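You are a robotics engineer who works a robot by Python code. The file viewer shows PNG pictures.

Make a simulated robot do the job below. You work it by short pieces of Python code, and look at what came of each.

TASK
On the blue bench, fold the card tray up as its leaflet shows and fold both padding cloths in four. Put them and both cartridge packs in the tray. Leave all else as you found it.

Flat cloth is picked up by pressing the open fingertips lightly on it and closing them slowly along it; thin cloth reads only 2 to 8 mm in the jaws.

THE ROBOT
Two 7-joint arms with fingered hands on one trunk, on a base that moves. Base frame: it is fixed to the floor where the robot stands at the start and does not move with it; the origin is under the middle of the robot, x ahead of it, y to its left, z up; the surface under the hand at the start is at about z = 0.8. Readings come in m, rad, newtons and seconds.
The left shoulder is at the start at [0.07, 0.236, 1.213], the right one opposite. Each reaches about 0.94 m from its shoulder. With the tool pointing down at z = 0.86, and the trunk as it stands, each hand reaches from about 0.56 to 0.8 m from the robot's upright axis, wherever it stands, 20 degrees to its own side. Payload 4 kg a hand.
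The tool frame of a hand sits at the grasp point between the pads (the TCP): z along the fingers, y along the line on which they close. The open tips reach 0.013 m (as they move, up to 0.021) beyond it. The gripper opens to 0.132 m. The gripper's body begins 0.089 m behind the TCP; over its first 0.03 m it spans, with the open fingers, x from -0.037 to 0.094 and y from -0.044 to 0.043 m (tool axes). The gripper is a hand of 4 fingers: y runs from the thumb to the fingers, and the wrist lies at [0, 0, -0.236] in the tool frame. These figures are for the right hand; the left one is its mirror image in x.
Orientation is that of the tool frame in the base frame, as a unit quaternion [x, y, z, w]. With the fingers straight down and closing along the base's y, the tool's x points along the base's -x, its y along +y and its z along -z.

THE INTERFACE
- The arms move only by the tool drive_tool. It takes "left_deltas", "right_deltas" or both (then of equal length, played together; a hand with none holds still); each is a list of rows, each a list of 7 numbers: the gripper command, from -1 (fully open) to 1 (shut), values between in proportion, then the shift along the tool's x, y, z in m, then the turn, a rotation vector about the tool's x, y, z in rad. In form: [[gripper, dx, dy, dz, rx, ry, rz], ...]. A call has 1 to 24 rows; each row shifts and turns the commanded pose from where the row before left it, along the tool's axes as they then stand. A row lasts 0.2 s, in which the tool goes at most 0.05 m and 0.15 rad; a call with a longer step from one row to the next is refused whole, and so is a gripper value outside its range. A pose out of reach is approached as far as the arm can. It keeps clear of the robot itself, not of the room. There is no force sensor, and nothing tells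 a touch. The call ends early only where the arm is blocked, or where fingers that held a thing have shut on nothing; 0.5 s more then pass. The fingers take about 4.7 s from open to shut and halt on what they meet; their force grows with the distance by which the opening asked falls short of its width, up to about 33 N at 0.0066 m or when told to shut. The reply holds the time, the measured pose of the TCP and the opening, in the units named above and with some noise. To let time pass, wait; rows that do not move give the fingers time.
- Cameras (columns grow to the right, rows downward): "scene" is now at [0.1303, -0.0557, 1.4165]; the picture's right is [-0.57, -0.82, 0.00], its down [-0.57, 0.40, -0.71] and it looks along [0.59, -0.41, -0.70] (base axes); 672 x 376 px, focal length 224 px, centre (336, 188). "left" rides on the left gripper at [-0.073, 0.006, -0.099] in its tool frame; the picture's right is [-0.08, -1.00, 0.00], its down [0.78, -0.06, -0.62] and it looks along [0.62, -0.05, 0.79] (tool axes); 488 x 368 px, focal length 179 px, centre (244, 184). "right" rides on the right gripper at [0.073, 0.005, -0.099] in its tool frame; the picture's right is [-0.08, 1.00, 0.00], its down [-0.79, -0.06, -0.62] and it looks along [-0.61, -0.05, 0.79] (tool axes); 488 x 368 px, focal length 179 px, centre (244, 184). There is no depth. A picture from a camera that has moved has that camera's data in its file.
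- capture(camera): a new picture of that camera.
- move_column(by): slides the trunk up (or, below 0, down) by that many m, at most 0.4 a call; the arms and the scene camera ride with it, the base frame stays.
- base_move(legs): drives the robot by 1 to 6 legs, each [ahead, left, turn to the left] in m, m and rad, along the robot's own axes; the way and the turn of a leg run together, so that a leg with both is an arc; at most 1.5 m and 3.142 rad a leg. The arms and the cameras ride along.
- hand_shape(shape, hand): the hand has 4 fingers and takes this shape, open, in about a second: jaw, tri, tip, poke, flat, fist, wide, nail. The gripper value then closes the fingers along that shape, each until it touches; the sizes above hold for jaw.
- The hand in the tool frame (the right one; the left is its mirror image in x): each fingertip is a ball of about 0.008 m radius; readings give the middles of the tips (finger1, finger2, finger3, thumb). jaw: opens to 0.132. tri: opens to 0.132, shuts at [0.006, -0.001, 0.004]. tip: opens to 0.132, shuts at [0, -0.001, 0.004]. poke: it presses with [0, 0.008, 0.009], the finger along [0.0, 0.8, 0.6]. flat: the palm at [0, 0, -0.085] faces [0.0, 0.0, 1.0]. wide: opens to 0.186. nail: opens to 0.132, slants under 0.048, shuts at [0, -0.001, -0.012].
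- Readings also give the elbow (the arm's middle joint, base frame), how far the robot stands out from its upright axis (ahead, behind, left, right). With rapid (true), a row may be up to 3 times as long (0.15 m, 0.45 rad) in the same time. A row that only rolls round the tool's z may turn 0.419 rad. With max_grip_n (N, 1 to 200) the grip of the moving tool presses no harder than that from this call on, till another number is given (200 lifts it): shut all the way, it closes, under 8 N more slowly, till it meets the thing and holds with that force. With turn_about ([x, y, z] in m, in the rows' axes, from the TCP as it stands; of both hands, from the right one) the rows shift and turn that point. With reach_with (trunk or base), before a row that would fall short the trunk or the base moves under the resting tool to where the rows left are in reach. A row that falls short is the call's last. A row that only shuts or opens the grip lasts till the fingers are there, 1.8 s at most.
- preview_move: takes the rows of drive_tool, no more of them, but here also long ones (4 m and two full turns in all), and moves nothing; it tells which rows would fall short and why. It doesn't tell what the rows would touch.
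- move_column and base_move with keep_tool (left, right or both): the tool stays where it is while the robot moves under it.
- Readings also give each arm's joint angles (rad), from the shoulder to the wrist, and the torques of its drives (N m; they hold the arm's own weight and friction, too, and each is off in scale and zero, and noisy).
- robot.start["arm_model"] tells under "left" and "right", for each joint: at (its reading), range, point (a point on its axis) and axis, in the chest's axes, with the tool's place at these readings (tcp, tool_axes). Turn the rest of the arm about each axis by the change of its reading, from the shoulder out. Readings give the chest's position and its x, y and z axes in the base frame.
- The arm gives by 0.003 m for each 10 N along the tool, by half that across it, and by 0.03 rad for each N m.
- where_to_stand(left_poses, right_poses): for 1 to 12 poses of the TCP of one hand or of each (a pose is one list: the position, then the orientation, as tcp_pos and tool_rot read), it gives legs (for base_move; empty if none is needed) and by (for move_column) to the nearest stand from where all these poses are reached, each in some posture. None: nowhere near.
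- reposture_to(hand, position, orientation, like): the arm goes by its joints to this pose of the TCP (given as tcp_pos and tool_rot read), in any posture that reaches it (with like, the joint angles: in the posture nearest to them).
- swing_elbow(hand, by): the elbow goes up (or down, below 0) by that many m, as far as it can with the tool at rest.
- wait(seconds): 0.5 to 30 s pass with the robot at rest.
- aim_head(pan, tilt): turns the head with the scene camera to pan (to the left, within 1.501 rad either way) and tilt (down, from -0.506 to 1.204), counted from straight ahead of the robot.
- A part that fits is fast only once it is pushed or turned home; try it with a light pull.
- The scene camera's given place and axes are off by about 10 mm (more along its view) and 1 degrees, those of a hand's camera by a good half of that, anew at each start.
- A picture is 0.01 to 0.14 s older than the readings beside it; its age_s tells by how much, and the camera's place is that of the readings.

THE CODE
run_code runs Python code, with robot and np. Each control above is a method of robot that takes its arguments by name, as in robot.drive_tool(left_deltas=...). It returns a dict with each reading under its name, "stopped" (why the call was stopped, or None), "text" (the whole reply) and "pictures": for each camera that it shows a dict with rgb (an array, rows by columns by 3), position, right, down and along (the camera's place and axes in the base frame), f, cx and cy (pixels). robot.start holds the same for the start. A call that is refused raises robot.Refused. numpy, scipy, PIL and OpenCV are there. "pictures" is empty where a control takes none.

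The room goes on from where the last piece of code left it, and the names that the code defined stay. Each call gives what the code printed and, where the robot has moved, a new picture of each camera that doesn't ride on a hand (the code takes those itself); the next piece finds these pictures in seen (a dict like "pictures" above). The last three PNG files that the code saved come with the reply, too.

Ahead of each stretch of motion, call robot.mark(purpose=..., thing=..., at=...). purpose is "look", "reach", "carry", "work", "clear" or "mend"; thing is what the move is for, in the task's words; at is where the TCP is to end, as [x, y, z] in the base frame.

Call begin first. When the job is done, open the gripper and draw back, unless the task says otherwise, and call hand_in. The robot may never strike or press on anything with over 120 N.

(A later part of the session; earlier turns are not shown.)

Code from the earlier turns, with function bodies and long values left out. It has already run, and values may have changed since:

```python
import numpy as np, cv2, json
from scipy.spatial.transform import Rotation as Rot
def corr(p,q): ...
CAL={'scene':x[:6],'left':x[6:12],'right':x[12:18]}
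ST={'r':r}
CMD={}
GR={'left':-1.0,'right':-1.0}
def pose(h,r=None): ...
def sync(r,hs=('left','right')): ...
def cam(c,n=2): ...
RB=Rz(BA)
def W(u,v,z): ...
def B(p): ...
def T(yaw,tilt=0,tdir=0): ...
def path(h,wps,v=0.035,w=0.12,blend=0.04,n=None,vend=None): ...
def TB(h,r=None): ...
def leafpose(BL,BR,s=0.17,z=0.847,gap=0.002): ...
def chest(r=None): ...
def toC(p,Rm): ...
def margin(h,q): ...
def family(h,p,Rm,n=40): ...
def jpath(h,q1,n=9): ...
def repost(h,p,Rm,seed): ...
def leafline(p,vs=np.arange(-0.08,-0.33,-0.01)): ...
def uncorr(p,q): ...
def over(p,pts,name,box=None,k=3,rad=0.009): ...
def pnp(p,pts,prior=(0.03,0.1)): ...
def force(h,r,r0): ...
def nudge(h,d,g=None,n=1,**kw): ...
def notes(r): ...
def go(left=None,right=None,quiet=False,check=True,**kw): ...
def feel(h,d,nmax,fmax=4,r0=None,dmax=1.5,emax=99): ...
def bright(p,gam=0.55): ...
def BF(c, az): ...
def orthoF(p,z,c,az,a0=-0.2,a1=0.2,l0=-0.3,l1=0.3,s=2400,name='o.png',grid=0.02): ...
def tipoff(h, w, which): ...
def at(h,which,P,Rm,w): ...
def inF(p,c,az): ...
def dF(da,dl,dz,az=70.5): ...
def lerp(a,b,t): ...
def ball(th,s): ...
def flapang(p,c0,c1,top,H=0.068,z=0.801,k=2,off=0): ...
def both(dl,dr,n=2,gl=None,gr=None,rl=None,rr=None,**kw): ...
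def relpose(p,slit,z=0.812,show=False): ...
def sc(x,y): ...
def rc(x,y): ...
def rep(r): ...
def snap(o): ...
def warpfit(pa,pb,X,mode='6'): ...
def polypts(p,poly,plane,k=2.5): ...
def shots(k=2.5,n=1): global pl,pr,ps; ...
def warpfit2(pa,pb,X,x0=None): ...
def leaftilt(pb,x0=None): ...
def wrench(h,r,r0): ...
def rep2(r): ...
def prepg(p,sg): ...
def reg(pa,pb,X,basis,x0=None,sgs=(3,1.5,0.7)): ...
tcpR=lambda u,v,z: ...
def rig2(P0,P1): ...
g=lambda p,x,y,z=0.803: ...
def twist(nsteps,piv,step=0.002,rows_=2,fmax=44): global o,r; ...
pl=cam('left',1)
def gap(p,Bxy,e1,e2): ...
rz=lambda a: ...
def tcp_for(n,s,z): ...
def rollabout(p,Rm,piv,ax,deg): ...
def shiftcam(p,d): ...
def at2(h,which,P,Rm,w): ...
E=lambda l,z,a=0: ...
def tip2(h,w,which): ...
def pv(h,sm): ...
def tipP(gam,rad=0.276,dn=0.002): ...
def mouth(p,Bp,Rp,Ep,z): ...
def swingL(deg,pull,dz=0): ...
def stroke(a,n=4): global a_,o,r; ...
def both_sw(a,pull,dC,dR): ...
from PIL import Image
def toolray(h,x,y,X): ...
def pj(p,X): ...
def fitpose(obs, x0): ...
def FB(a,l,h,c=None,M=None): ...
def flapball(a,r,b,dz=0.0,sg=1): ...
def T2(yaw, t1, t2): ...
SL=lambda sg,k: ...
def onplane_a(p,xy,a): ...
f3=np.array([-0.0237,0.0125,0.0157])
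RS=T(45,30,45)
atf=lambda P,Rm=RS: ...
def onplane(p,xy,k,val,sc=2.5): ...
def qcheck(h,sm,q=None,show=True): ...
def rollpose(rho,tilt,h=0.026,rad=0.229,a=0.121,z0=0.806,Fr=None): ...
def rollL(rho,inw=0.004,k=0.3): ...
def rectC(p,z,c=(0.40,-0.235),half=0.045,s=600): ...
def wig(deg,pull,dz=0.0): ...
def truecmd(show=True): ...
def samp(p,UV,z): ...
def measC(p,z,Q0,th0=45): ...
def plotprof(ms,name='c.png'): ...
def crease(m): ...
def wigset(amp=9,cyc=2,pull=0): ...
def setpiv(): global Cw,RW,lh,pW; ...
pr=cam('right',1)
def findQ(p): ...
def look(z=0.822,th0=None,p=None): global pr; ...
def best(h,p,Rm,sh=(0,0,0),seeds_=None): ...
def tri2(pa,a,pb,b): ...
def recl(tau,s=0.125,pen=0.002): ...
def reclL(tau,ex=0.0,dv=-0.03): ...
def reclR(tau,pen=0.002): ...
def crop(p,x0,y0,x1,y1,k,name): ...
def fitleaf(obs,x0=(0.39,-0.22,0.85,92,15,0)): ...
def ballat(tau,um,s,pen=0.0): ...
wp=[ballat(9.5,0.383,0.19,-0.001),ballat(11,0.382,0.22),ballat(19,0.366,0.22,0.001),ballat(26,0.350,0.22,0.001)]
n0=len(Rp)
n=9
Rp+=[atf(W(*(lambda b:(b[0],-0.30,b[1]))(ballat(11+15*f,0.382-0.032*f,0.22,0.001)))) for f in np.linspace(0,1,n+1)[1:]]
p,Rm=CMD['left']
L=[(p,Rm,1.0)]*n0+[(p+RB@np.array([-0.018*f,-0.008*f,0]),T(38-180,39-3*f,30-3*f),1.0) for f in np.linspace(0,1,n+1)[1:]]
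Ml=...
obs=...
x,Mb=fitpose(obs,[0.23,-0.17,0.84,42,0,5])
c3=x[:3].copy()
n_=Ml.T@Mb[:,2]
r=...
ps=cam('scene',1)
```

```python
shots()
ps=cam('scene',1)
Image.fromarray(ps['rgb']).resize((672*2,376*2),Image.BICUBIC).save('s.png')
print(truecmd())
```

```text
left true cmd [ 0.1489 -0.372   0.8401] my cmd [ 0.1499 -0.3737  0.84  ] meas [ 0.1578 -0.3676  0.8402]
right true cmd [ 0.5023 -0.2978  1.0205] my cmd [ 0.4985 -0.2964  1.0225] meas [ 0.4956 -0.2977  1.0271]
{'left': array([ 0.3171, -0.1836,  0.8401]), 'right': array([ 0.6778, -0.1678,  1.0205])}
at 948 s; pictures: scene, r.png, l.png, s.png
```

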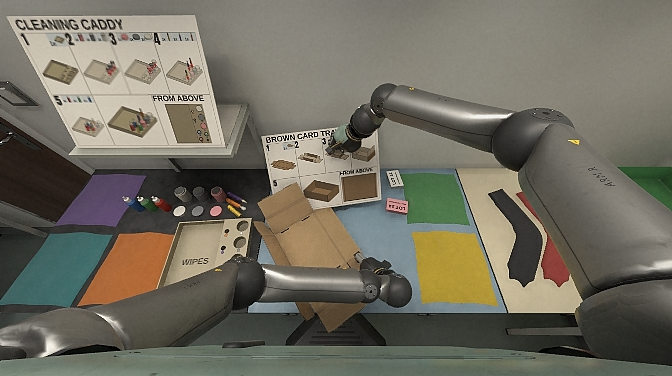

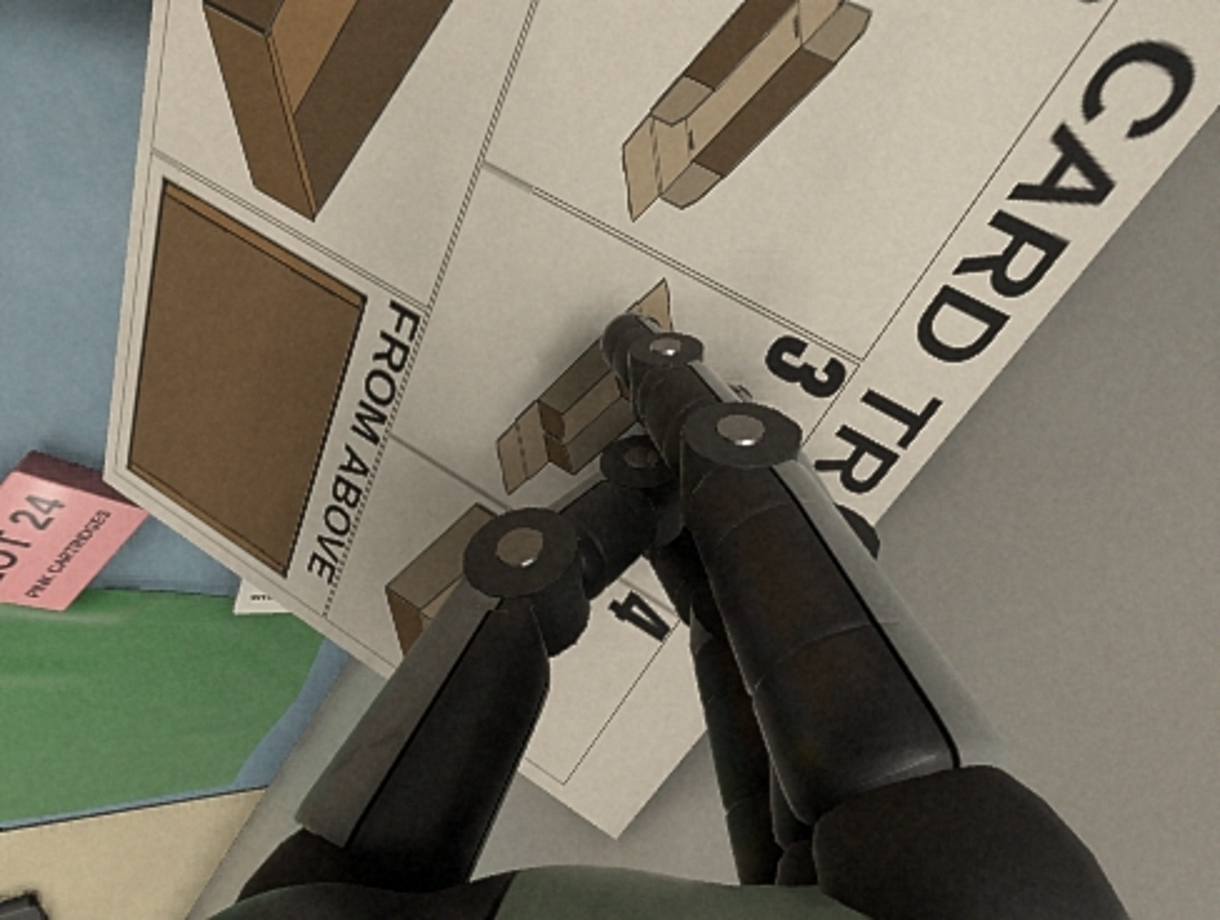

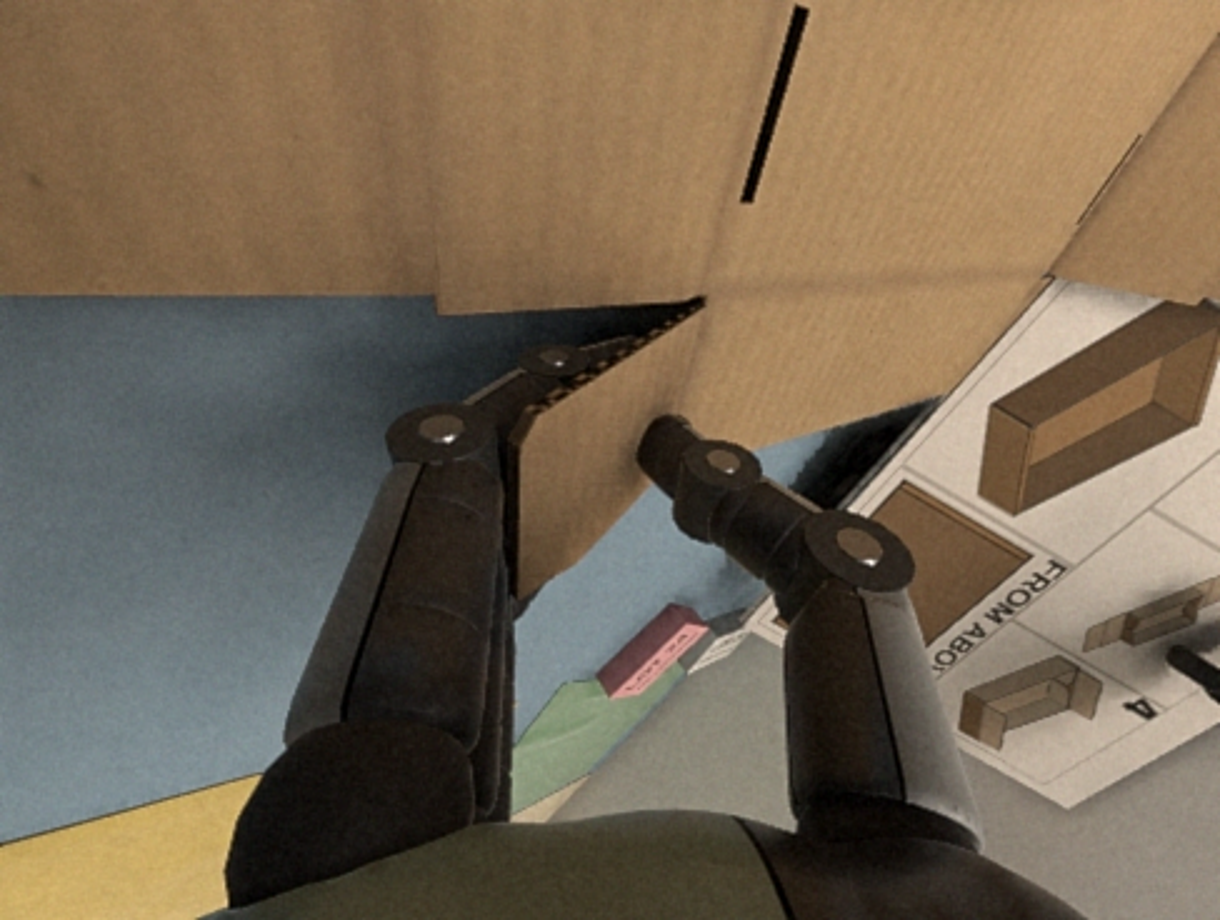

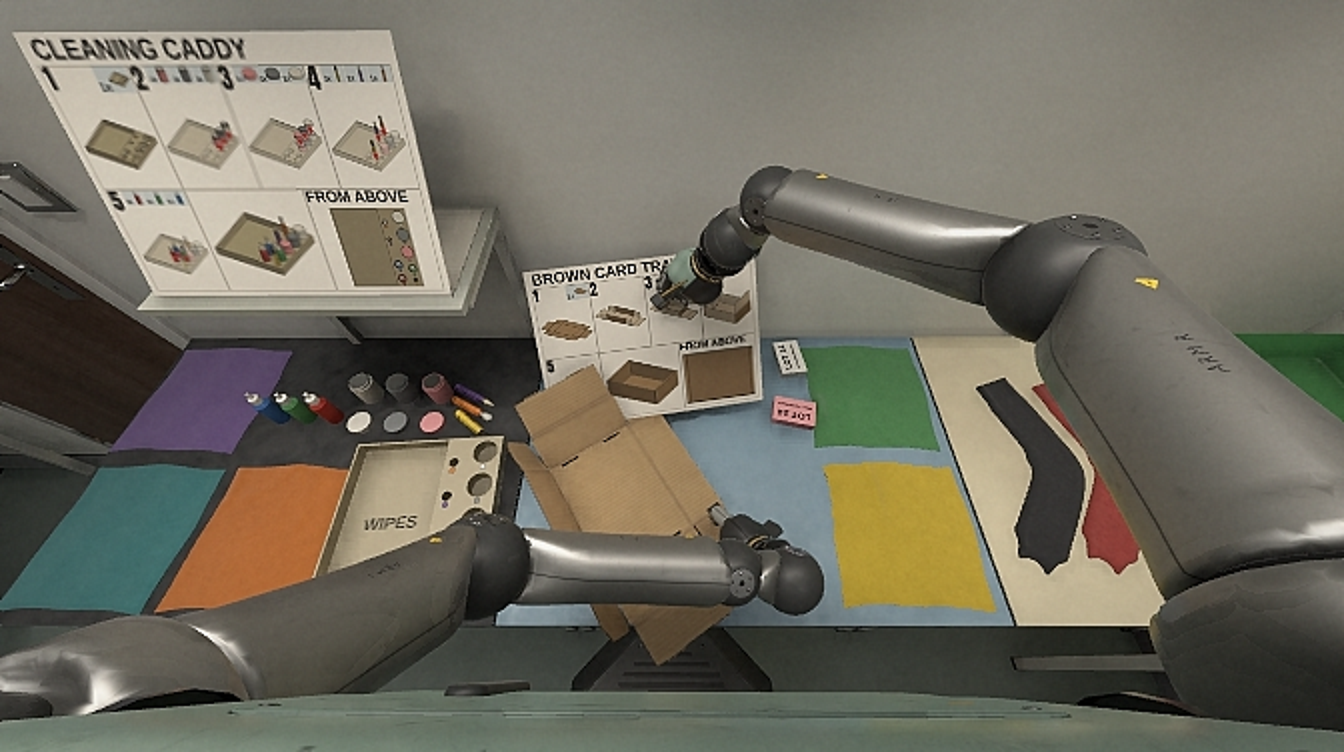

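```python
pl=cam('left',3)
crop(pl,330,50,488,220,7,'z1.png')
ps=cam('scene',2)
crop(ps,240,160,390,260,8,'z2.png')
```

```text
at 951 s; pictures: z1.png, z2.png
```

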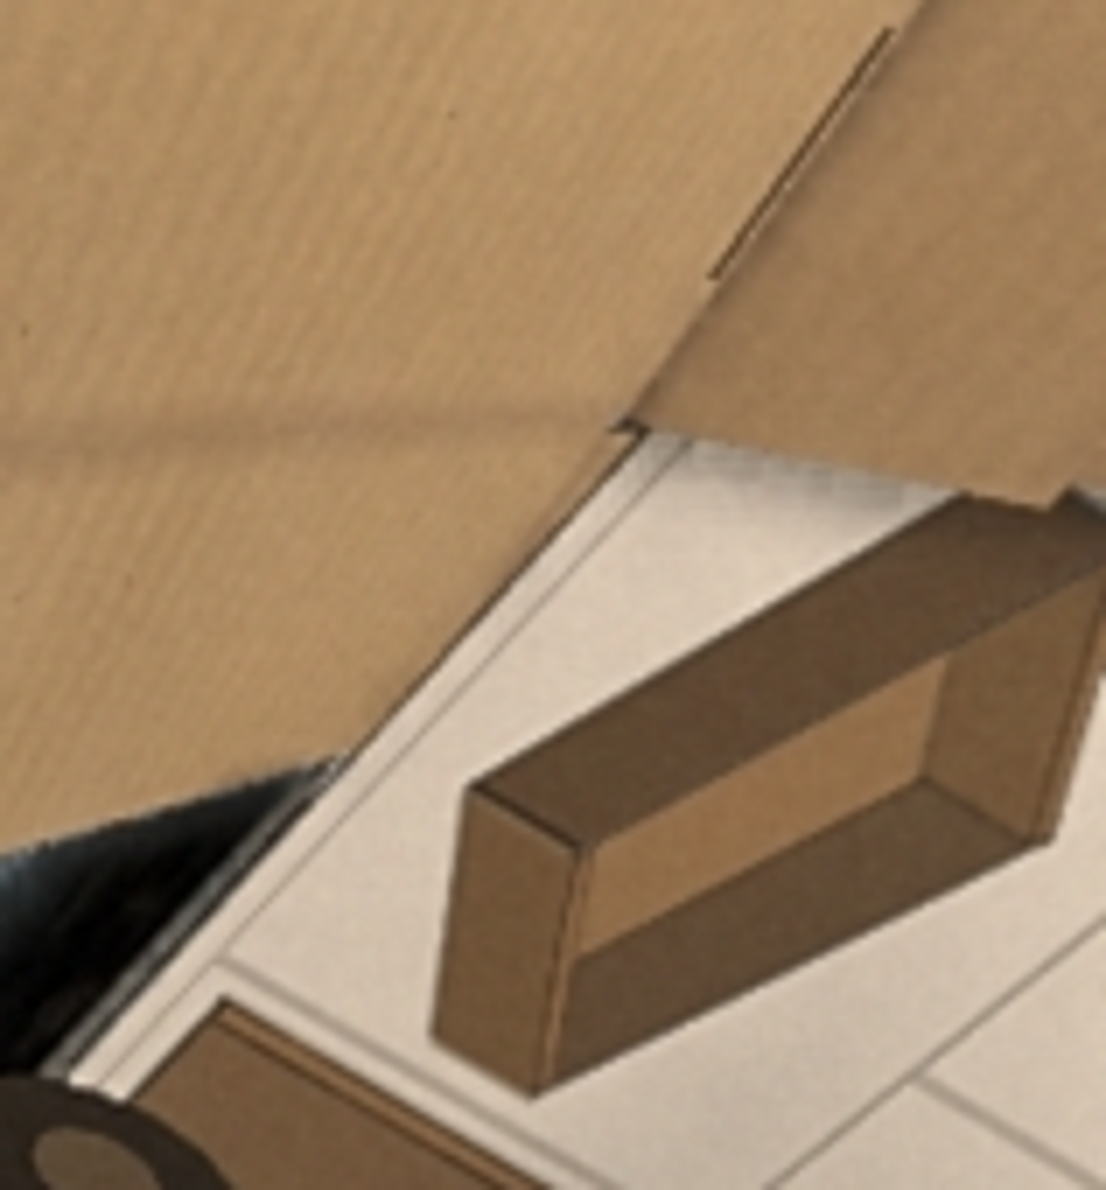

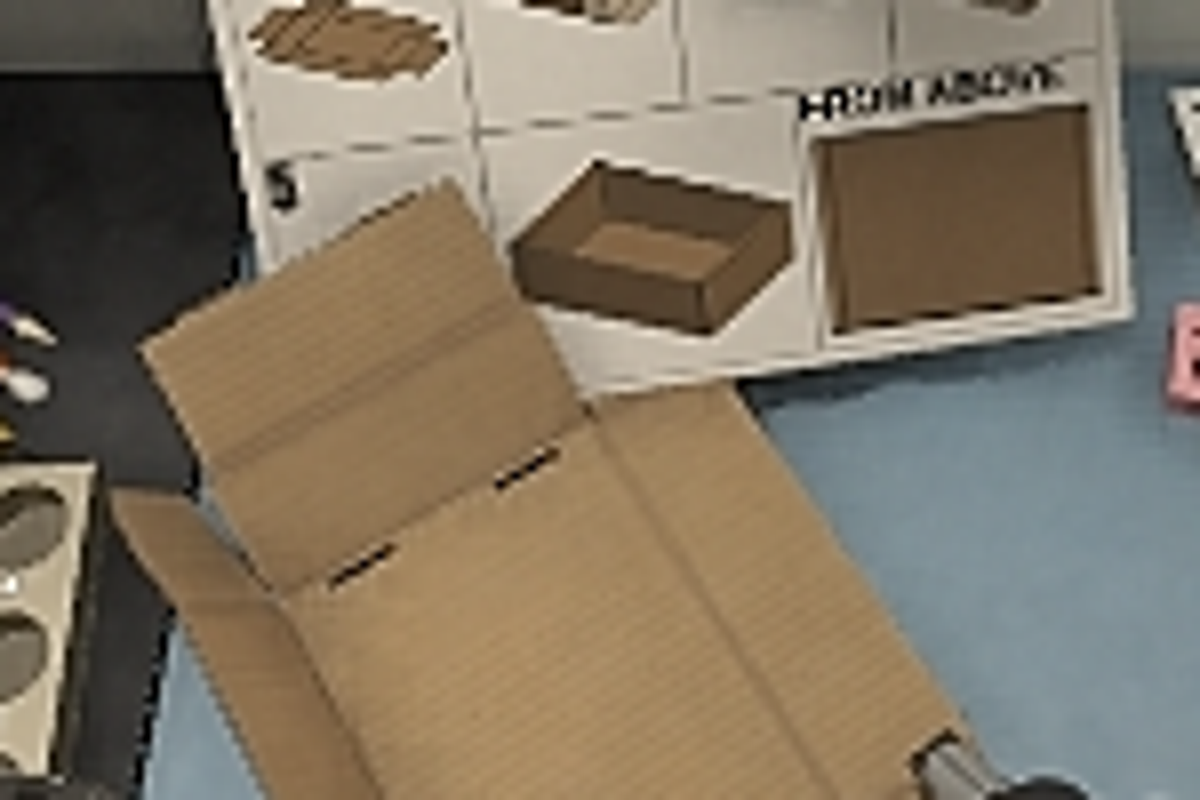

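```python
z=lambda x,y:((330+x/7)*2.5,(50+y/7)*2.5)
obs=[(pl,2.5,(748,202),SL(-1,0)),(pl,2.5,(801,6),SL(-1,1)),(pl,2.5,z(712,280),SL(1,0)),(pl,2.5,z(890,28),SL(1,1)),
     (ps,8,(240*8+560,160*8+452),SL(1,0)),(ps,8,(240*8+495,160*8+489),SL(1,1)),(ps,8,(240*8+396,160*8+547),SL(1,2)),(ps,8,(240*8+332,160*8+587),SL(1,3))]
x,Mb=fitpose(obs,(0.21,-0.19,0.82,30,0,0));c3=x[:3]
x,Mb=fitpose(obs[:4]+[(pl,2.5,(705,300),(0.0875,-0.114,0)),(pl,2.5,z(615,428),(0.0875,0.114,0))],x);c3=x[:3]
for nm,xy in dict(Q=z(348,755),S0=z(648,432),S1=z(500,590),edge=z(10,858),cr=z(540,515)).items(): print(nm,np.round(onplane(pl,xy,2,0.0),4))
```

```text
[ 0.2067 -0.1912  0.8304 32.9597 -3.5359  3.7265] rms 0.62
[ 0.2111 -0.1878  0.8284 32.9171 -2.1114  4.7137] rms 0.78
Q [0.1525 0.0951 0.    ]
S0 [ 0.087   0.1297 -0.    ]
S1 [ 0.1174  0.113  -0.    ]
edge [ 0.1553 -0.0132  0.    ]
cr [0.1019 0.1069 0.    ]
at 951 s; pictures: none, as the robot has not moved
```

```python
r=ST['r']
print(np.round(r['right_fingertips'],3), f3)
tc=truecmd(False)
for h in ('left','right'): CMD[h]=(tc[h],CMD[h][1])
P=W(0.372,-0.42,0.862)
tp=atf(P)[0]+np.array(r['right_fingertips'])@RS.T
print(np.round([B(t) for t in tp],3))
sR=path('right',[atf(W(0.455,-0.31,1.035)),atf(W(0.385,-0.39,0.93)),atf(P)],v=0.03)
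pL,RL=CMD['left']
sL=path('left',[(W(0.158,-0.368,0.838),RL,1.0)],n=3)
print(len(sR)); print(pv('right',sR))
# future left poses
Cn=np.array([0.415,-0.26]);C0=(c3+Mb@np.array([0.1525,0.107,0]))[:2];print('C now',C0)
def Lpose(az,Cn,z=0.835):
    S=Rot.from_rotvec([0,0,np.radians(az-33)]).as_matrix()
    p=W(*Cn,z)+S@(W(0.158,-0.368,z)-W(*C0,z));return p,S@RL,1.0
fut=[Lpose(a,C0+(Cn-C0)*min(1,(33-a)/10)) for a in range(33,2,-3)]
print([np.round(B(f[0]),3) for f in fut]);print(pv('left',fut));qcheck('left',fut)
```

```text
[[ 0.022  0.009  0.014]
 [ 0.     0.034  0.015]
 [-0.023  0.004  0.012]
 [ 0.     0.027 -0.006]] [-0.0237  0.0125  0.0157]
[[ 0.337 -0.39   0.862]
 [ 0.368 -0.39   0.874]
 [ 0.365 -0.426  0.86 ]
 [ 0.356 -0.402  0.888]]
13
every row is in reach
C now [ 0.3831 -0.2581]
[array([ 0.158, -0.368,  0.835]), array([ 0.162, -0.357,  0.835]), array([ 0.167, -0.345,  0.835]), array([ 0.172, -0.333,  0.835]), array([ 0.172, -0.321,  0.835]), array([ 0.169, -0.308,  0.835]), array([ 0.167, -0.295,  0.835]), array([ 0.165, -0.282,  0.835]), array([ 0.165, -0.269,  0.835]), array([ 0.165, -0.256,  0.835]), array([ 0.165, -0.243,  0.835])]
every row is in reach
maxerr 0.0001 at 0, min margin 0.37, qend [ 0.86  0.37 -2.15  1.77 -0.07 -1.31 -0.82]
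at 953 s; pictures: scene
```

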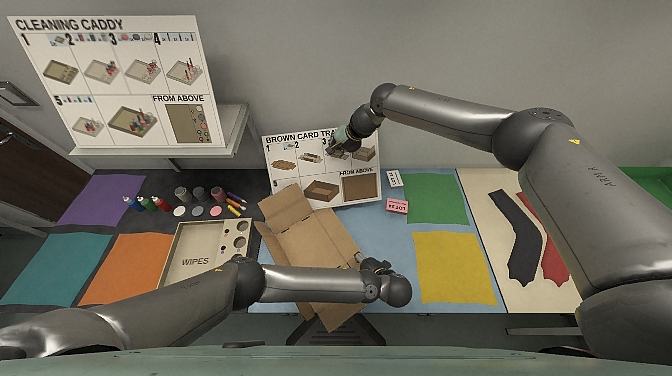

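```python
robot.mark(purpose='mend',thing='leaflet, to hold it while the card tray is freed',at=list(atf(P)[0]))
r=go(left=sL,right=sR)
rl0=r;r00=r
shots()
```

```text
t 956.4 stopped None
left [ 0.326  -0.1821  0.8376] err mm [-0.7 -0.9 -0.4] rot [0.011 0.007 0.003] w 0.0013 q [ 0.49 -0.03 -1.7   1.33 -0.05 -1.64 -0.8 ] tau [6.15, -9.06, 1.73, 9.31, 0.51, -0.41, 0.08]
right [ 0.4979 -0.2567  0.8728] err mm [-2.5  2.1  3.5] rot [-0.008  0.012 -0.019] w 0.0 q [ 1.02  0.72 -1.81  1.59 -0.4  -0.37  1.37] tau [16.07, 3.38, 7.29, 2.8, 0.67, 0.06, -0.03]
at 956 s; pictures: scene, r.png, l.png
```

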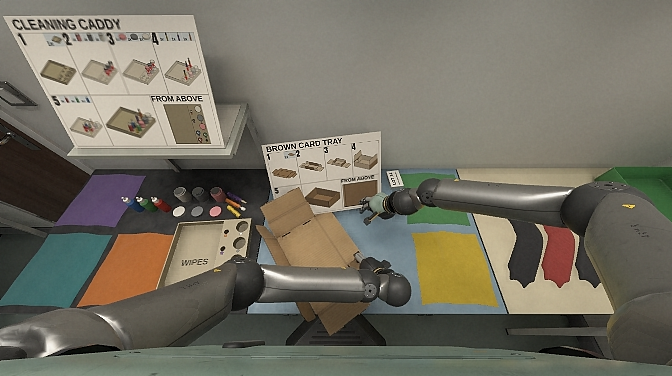

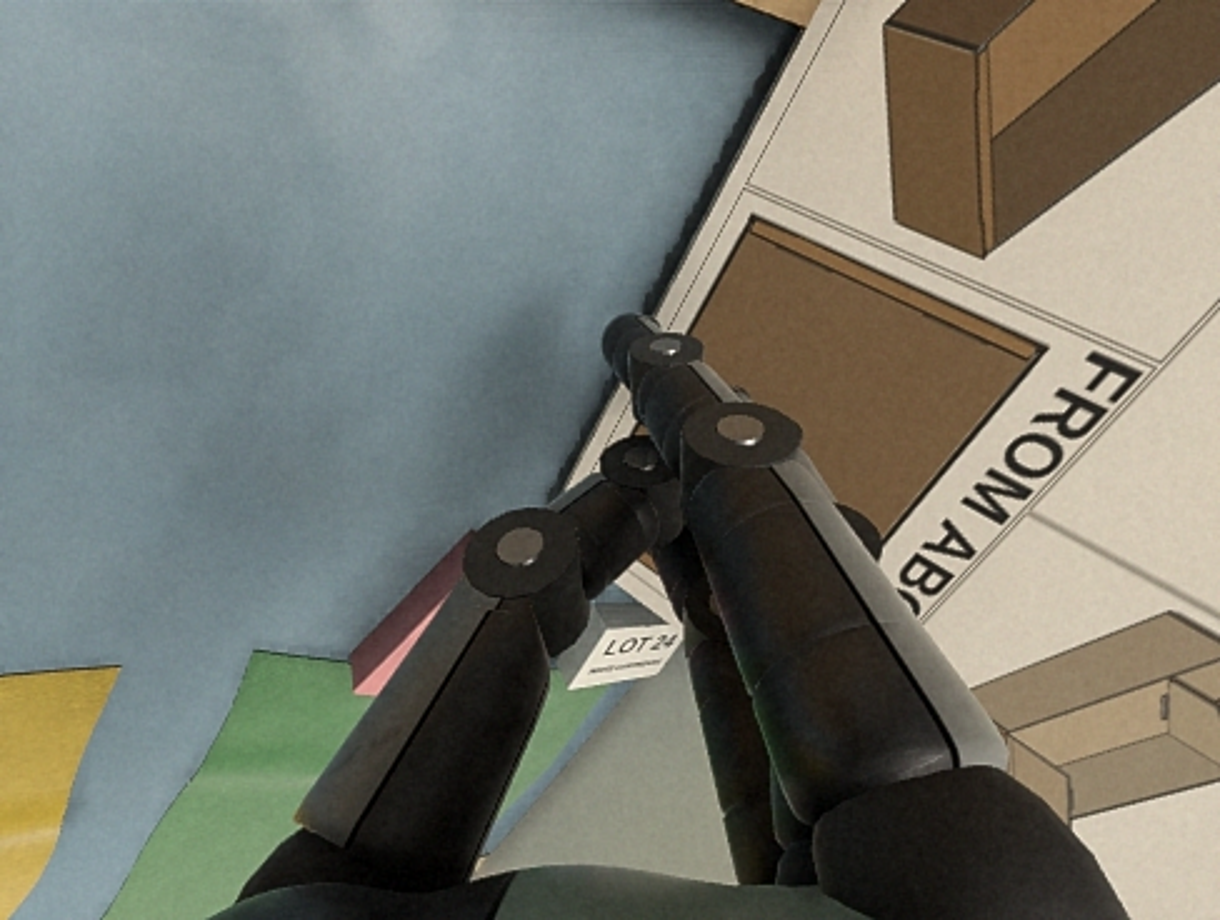

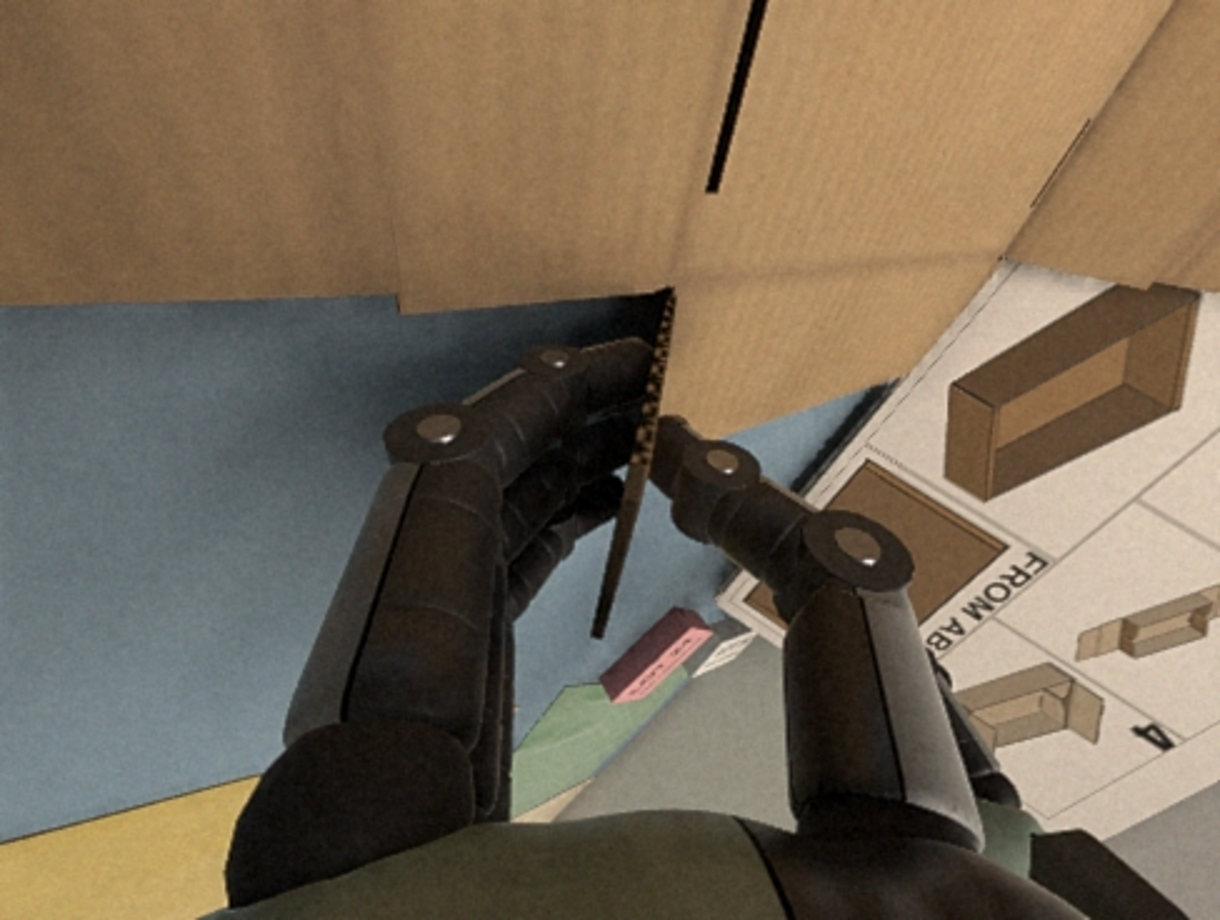

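```python
sync(ST['r'],['right'])
ps=corr(seen['scene'],CAL['scene'])
xl,Ml=fitleaf([(ps,1,(262,146),(0,0.3)),(ps,1,(381,131),(0.42,0.3)),(pl,2.5,(716,598),(0.42,0)),(pr,2.5,(745,188),(0.268,0.008)),(pl,2.5,(866,446),(0.268,0.008)),(pl,2.5,(1000,796-0),(0.42,0.3))][:5],(0.37,-0.25,0.81,97,0,0))
x,Mb=fitpose([(pl,2.5,(712,192),SL(-1,0)),(pl,2.5,(1032,207),SL(1,0)),(pl,2.5,(1088,120),SL(1,1)),(pl,2.5,(672,289),(0.0875,-0.114,0)),(pl,2.5,(1001,258),(0.0875,0.114,0)),(pl,2.5,(398,296),(0.0875,-0.184,0))][:5],x);c3=x[:3]
print('C',c3+Mb@np.array([0.1525,0.107,0]),'corner',c3+Mb@np.array([0.0875,0.114,0]))
print('pinch in blank frame',Mb.T@(B(pose('left')[0])-c3))
print(np.round(g(pr,800/2.5,28/2.5,0.812),4))
```

```text
leaflet mouth centre [ 0.359 -0.263  0.816] az 100.2 tilt 2.5 roll 1.6 rms 1.2
 rear [array([ 0.508, -0.022,  0.809]), array([ 0.583, -0.435,  0.797])] top [array([ 0.482, -0.034,  1.075]), array([ 0.556, -0.447,  1.063])]
[ 0.2145 -0.1878  0.8073 33.8979  0.0049  1.8537] rms 0.58
C [ 0.3883 -0.2548  0.8107] corner [ 0.3579 -0.1969  0.8109]
pinch in blank frame [ 0.1186 -0.1473  0.0351]
[ 0.2539 -0.3651  0.812 ]
at 956 s; pictures: none, as the robot has not moved
```

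```python
pL,RL=CMD['left']
S=Rot.from_rotvec([0,0,np.radians(-10)]).as_matrix()
p1=W(0.410,-0.275,0.835)+S@(pL-W(0.359,-0.263,pL[2]))
sL=path('left',[(p1,S@RL,1.0)],n=8)
sR=path('right',[atf(W(0.408,-0.447,0.853))],n=8)
robot.mark(purpose='mend',thing='card tray caught in the leaflet',at=list(p1))
r=go(left=sL,right=sR,quiet=True);rep(r)
r00=r
shots()
ps=cam('scene',1)
```

```text
l at [ 0.1935 -0.3433  0.8352] err [-0.4  0.2  0.2] F [-3.1 -0.2  2.5] tip 1.6 | r at [ 0.3773 -0.4445  0.8599] err [-0.7 -1.  -0.4] F [ 0.2  1.  -2.1] tip 0.0 |  None
at 960 s; pictures: scene, r.png, l.png
```

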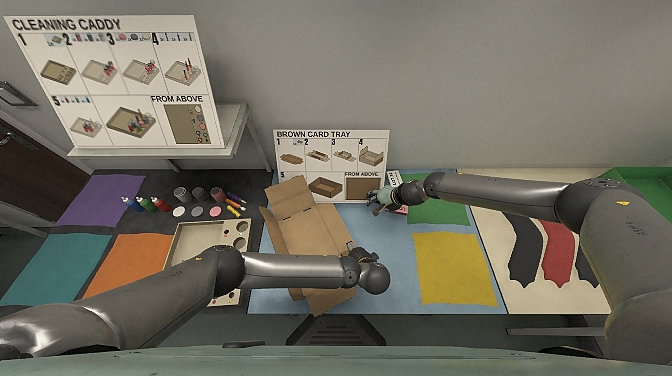

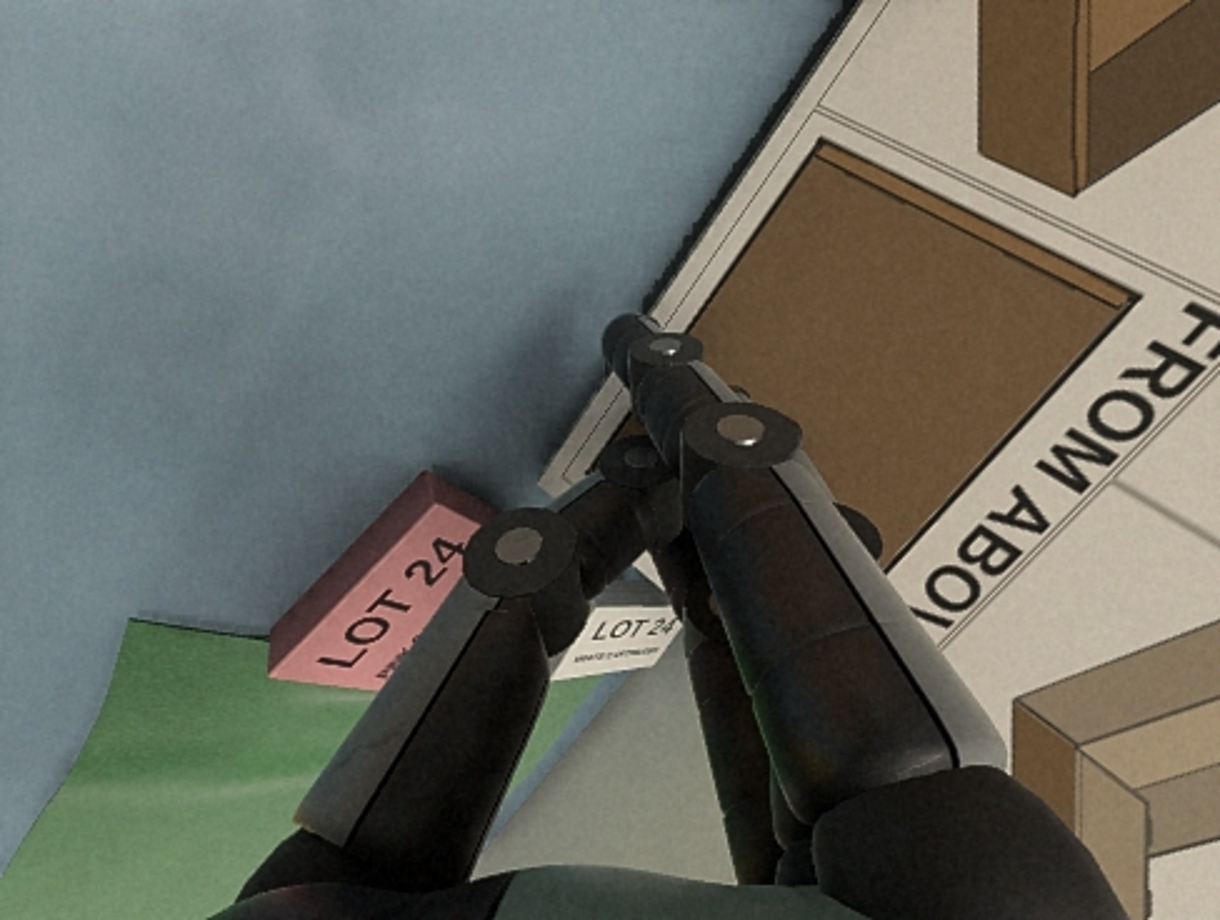

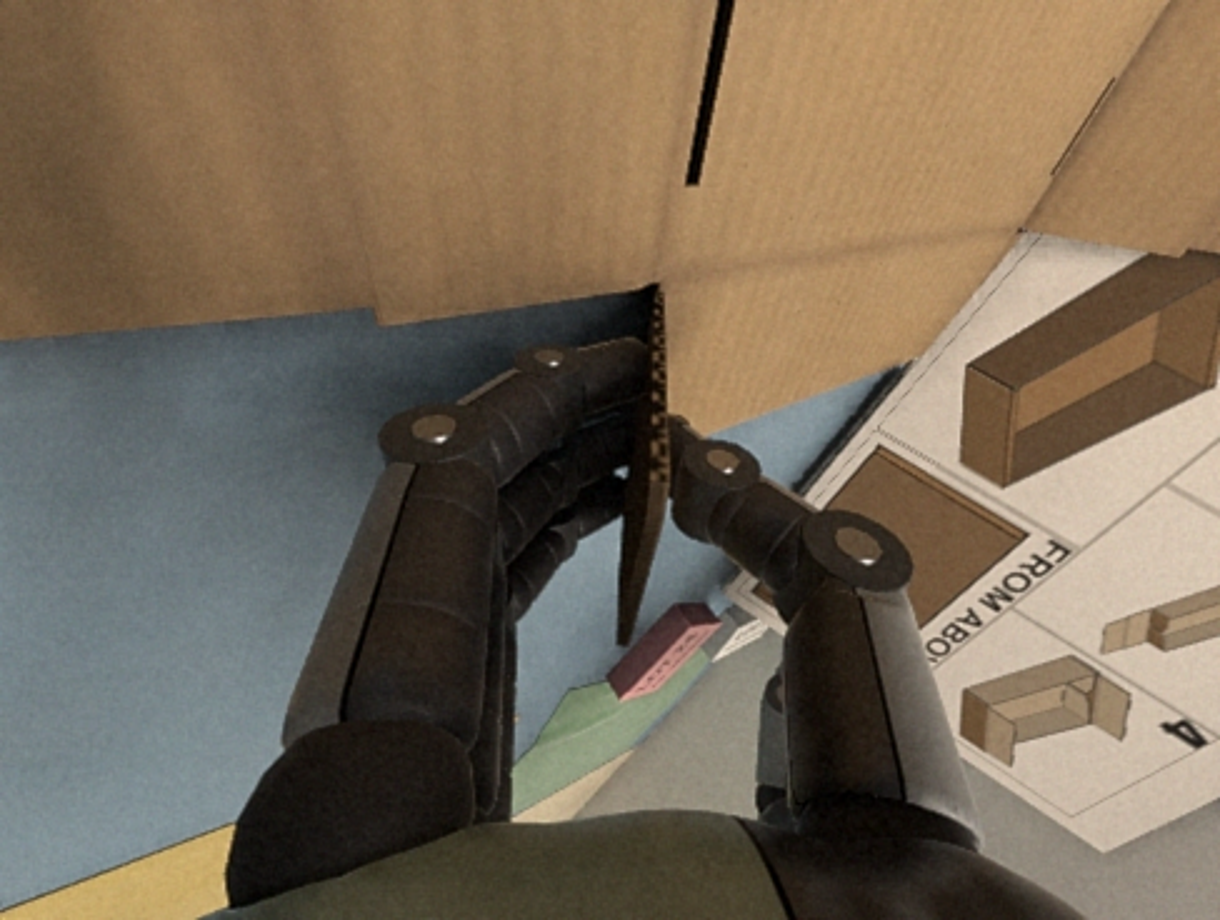

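```python
nS=np.array([0.866,0,-0.5])
for i,d in enumerate([0.012,0.006,0.004,0.004,0.004,0.003,0.003,0.003]):
    r=nudge('right',nS*d,n=1);F=rep(r)
    if np.linalg.norm(F['right'])>19:break
shots()
```

```text
l at [ 0.1946 -0.3445  0.8349] err [ 0.8 -1.  -0.1] F [-0.6 -2.1  1.8] tip 1.6 | r at [ 0.3855 -0.4427  0.8557] err [-3.   0.7  1.4] F [-5.6  1.   5.7] tip 2.6 |  None
l at [ 0.1945 -0.3434  0.8342] err [ 0.7  0.1 -0.8] F [ 0.4 -1.1 -0.5] tip 1.6 | r at [ 0.3892 -0.4421  0.8548] err [-4.4  1.3  3.5] F [-8.6  0.1 10.8] tip 3.4 |  None
l at [ 0.1941 -0.3433  0.8339] err [ 0.3  0.2 -1.1] F [-0.4 -0.8 -1.4] tip 1.6 | r at [ 0.3903 -0.4412  0.8534] err [-6.8  2.2  4.1] F [-13.3   1.3  12.3] tip 6.4 |  None
l at [ 0.1937 -0.3427  0.8336] err [-0.1  0.8 -1.4] F [ 0.5 -0.2 -3.2] tip 1.6 | r at [ 0.3902 -0.4412  0.8524] err [-10.4   2.2   5.1] F [-21.4  -0.6  20. ] tip 7.7 |  None
at 966 s; pictures: scene, r.png, l.png
```

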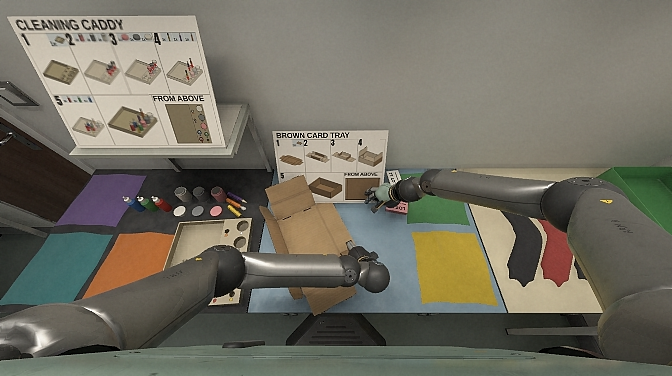

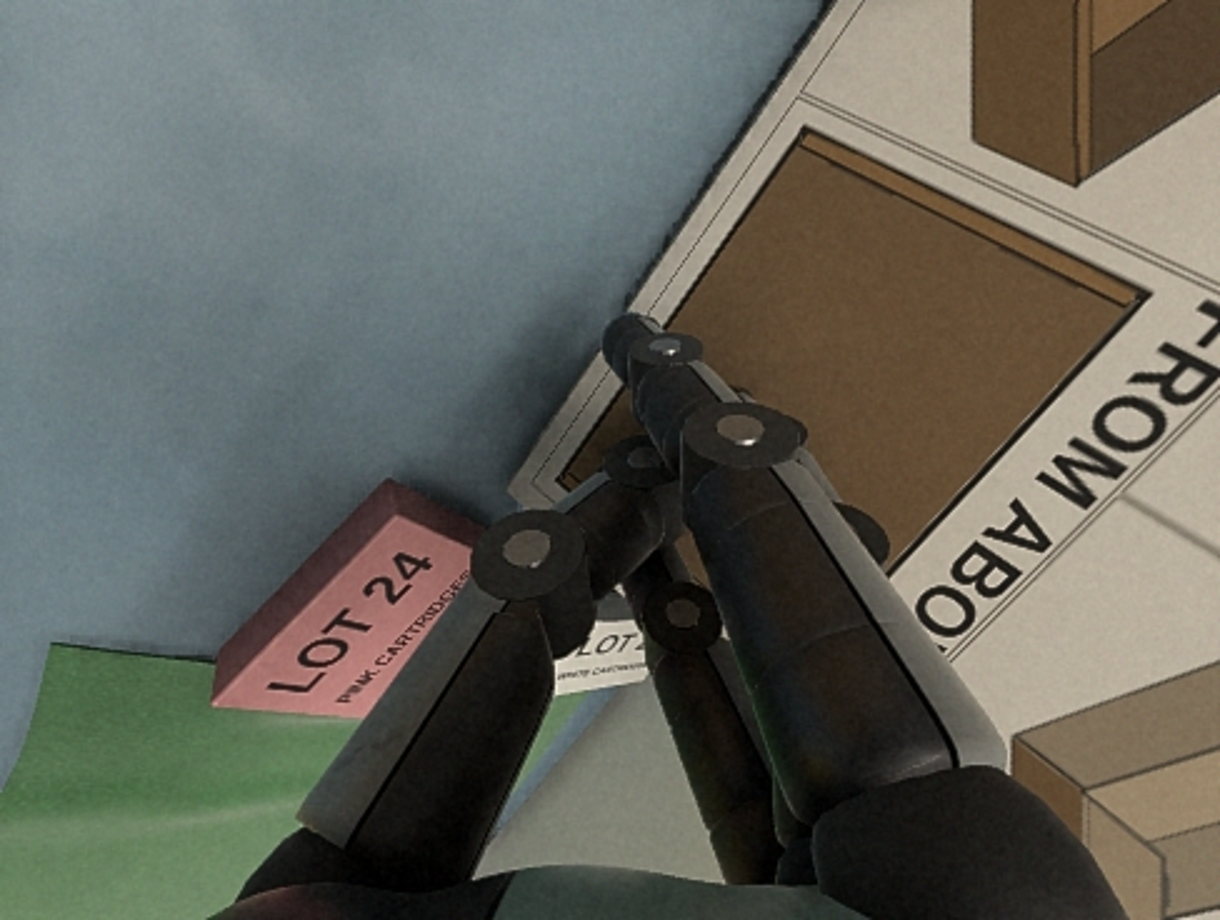

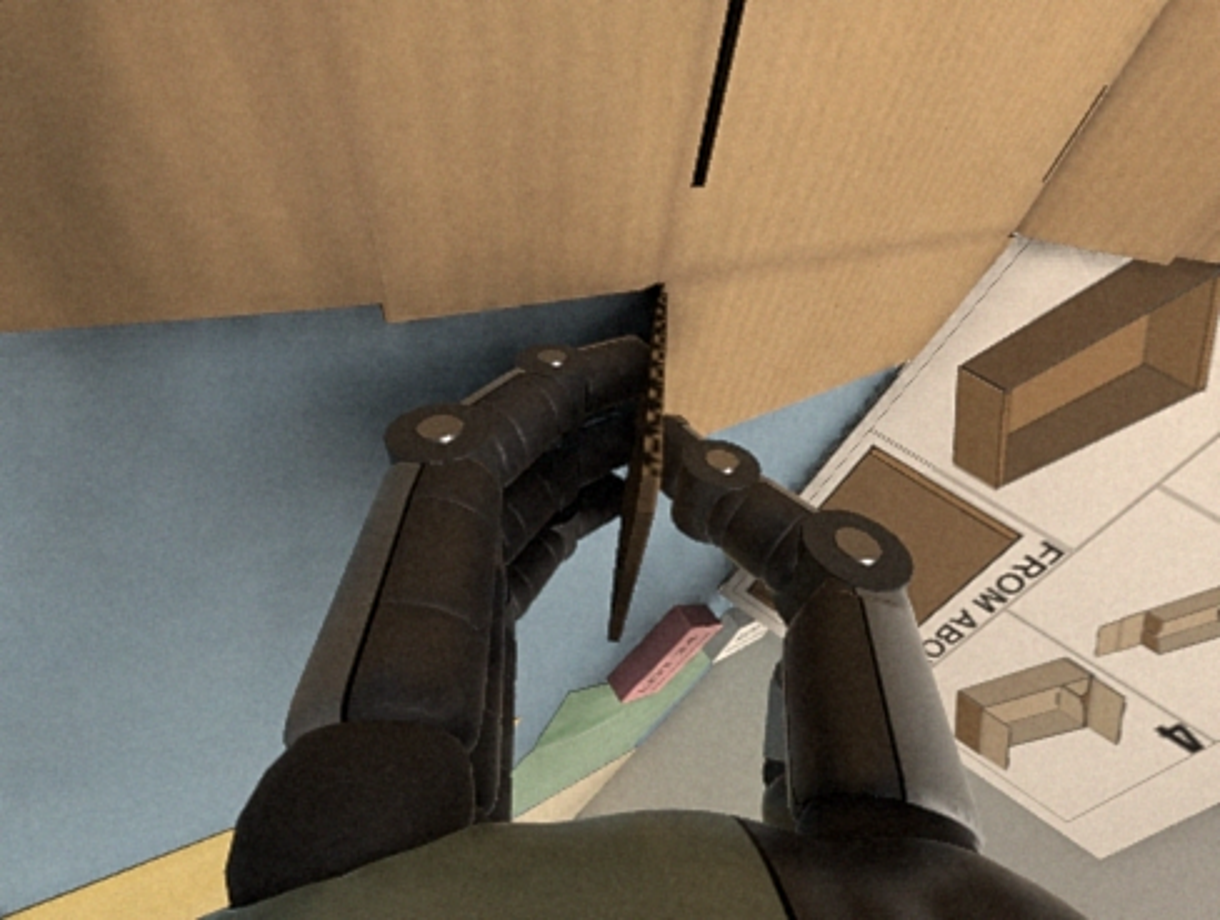

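```python
rl0=ST['r']
def swingC(deg,piv,n=2,extra=(0,0,0)):
    p,Rm=CMD['left'];o=[]
    for i in range(n):
        a,b=rollabout(p,Rm,W(*piv,0.83),np.array([0,0,1.]),deg*(i+1)/n);o.append((a+RB@np.array(extra)*(i+1)/n,b,GR['left']))
    return go(left=o,quiet=True)
robot.mark(purpose='mend',thing='card tray, levered out of the leaflet foot',at=list(W(0.18,-0.28,0.835)))
tot=0
for d in (4,4,3,2,2):
    r=swingC(-d,(0.415,-0.265));tot+=d;print(tot,end=' ');F=rep(r)
    if np.linalg.norm(F['left'])>17:break
shots()
```

```text
4 l at [ 0.1903 -0.3304  0.8348] err [ 1.5 -2.5 -0.2] F [ 0.9 -6.   4.6] tip 0.0 | r at [ 0.3888 -0.4399  0.8501] err [-11.7   3.5   2.8] F [-23.4   2.1  16.5] tip 2.8 |  None
8 l at [ 0.1857 -0.315   0.8352] err [ 0.6 -3.1  0.2] F [ 0.6 -8.4  6.7] tip 1.4 | r at [ 0.386  -0.4383  0.8514] err [-14.5   5.2   4.1] F [-28.2   3.1  20.6] tip 1.5 |  None
11 l at [ 0.1823 -0.3032  0.8356] err [-0.6 -3.4  0.6] F [-2.1 -7.9  7.7] tip 1.4 | r at [ 0.3853 -0.4379  0.8504] err [-15.3   5.6   3.1] F [-27.9   4.   18.1] tip 0.7 |  None
13 l at [ 0.1805 -0.2949  0.8357] err [-1.4 -3.2  0.7] F [-4.9 -7.6  8.7] tip 1.4 | r at [ 0.3871 -0.4374  0.8492] err [-13.4   6.1   1.9] F [-25.2   5.   15.2] tip 2.5 |  None
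15 l at [ 0.1794 -0.2881  0.8356] err [-1.6 -4.5  0.6] F [-5.2 -9.8  8.2] tip 1.4 | r at [ 0.3862 -0.4377  0.8507] err [-14.4   5.7   3.4] F [-25.1   5.7  15.5] tip 0.7 |  None
at 970 s; pictures: scene, r.png, l.png
```

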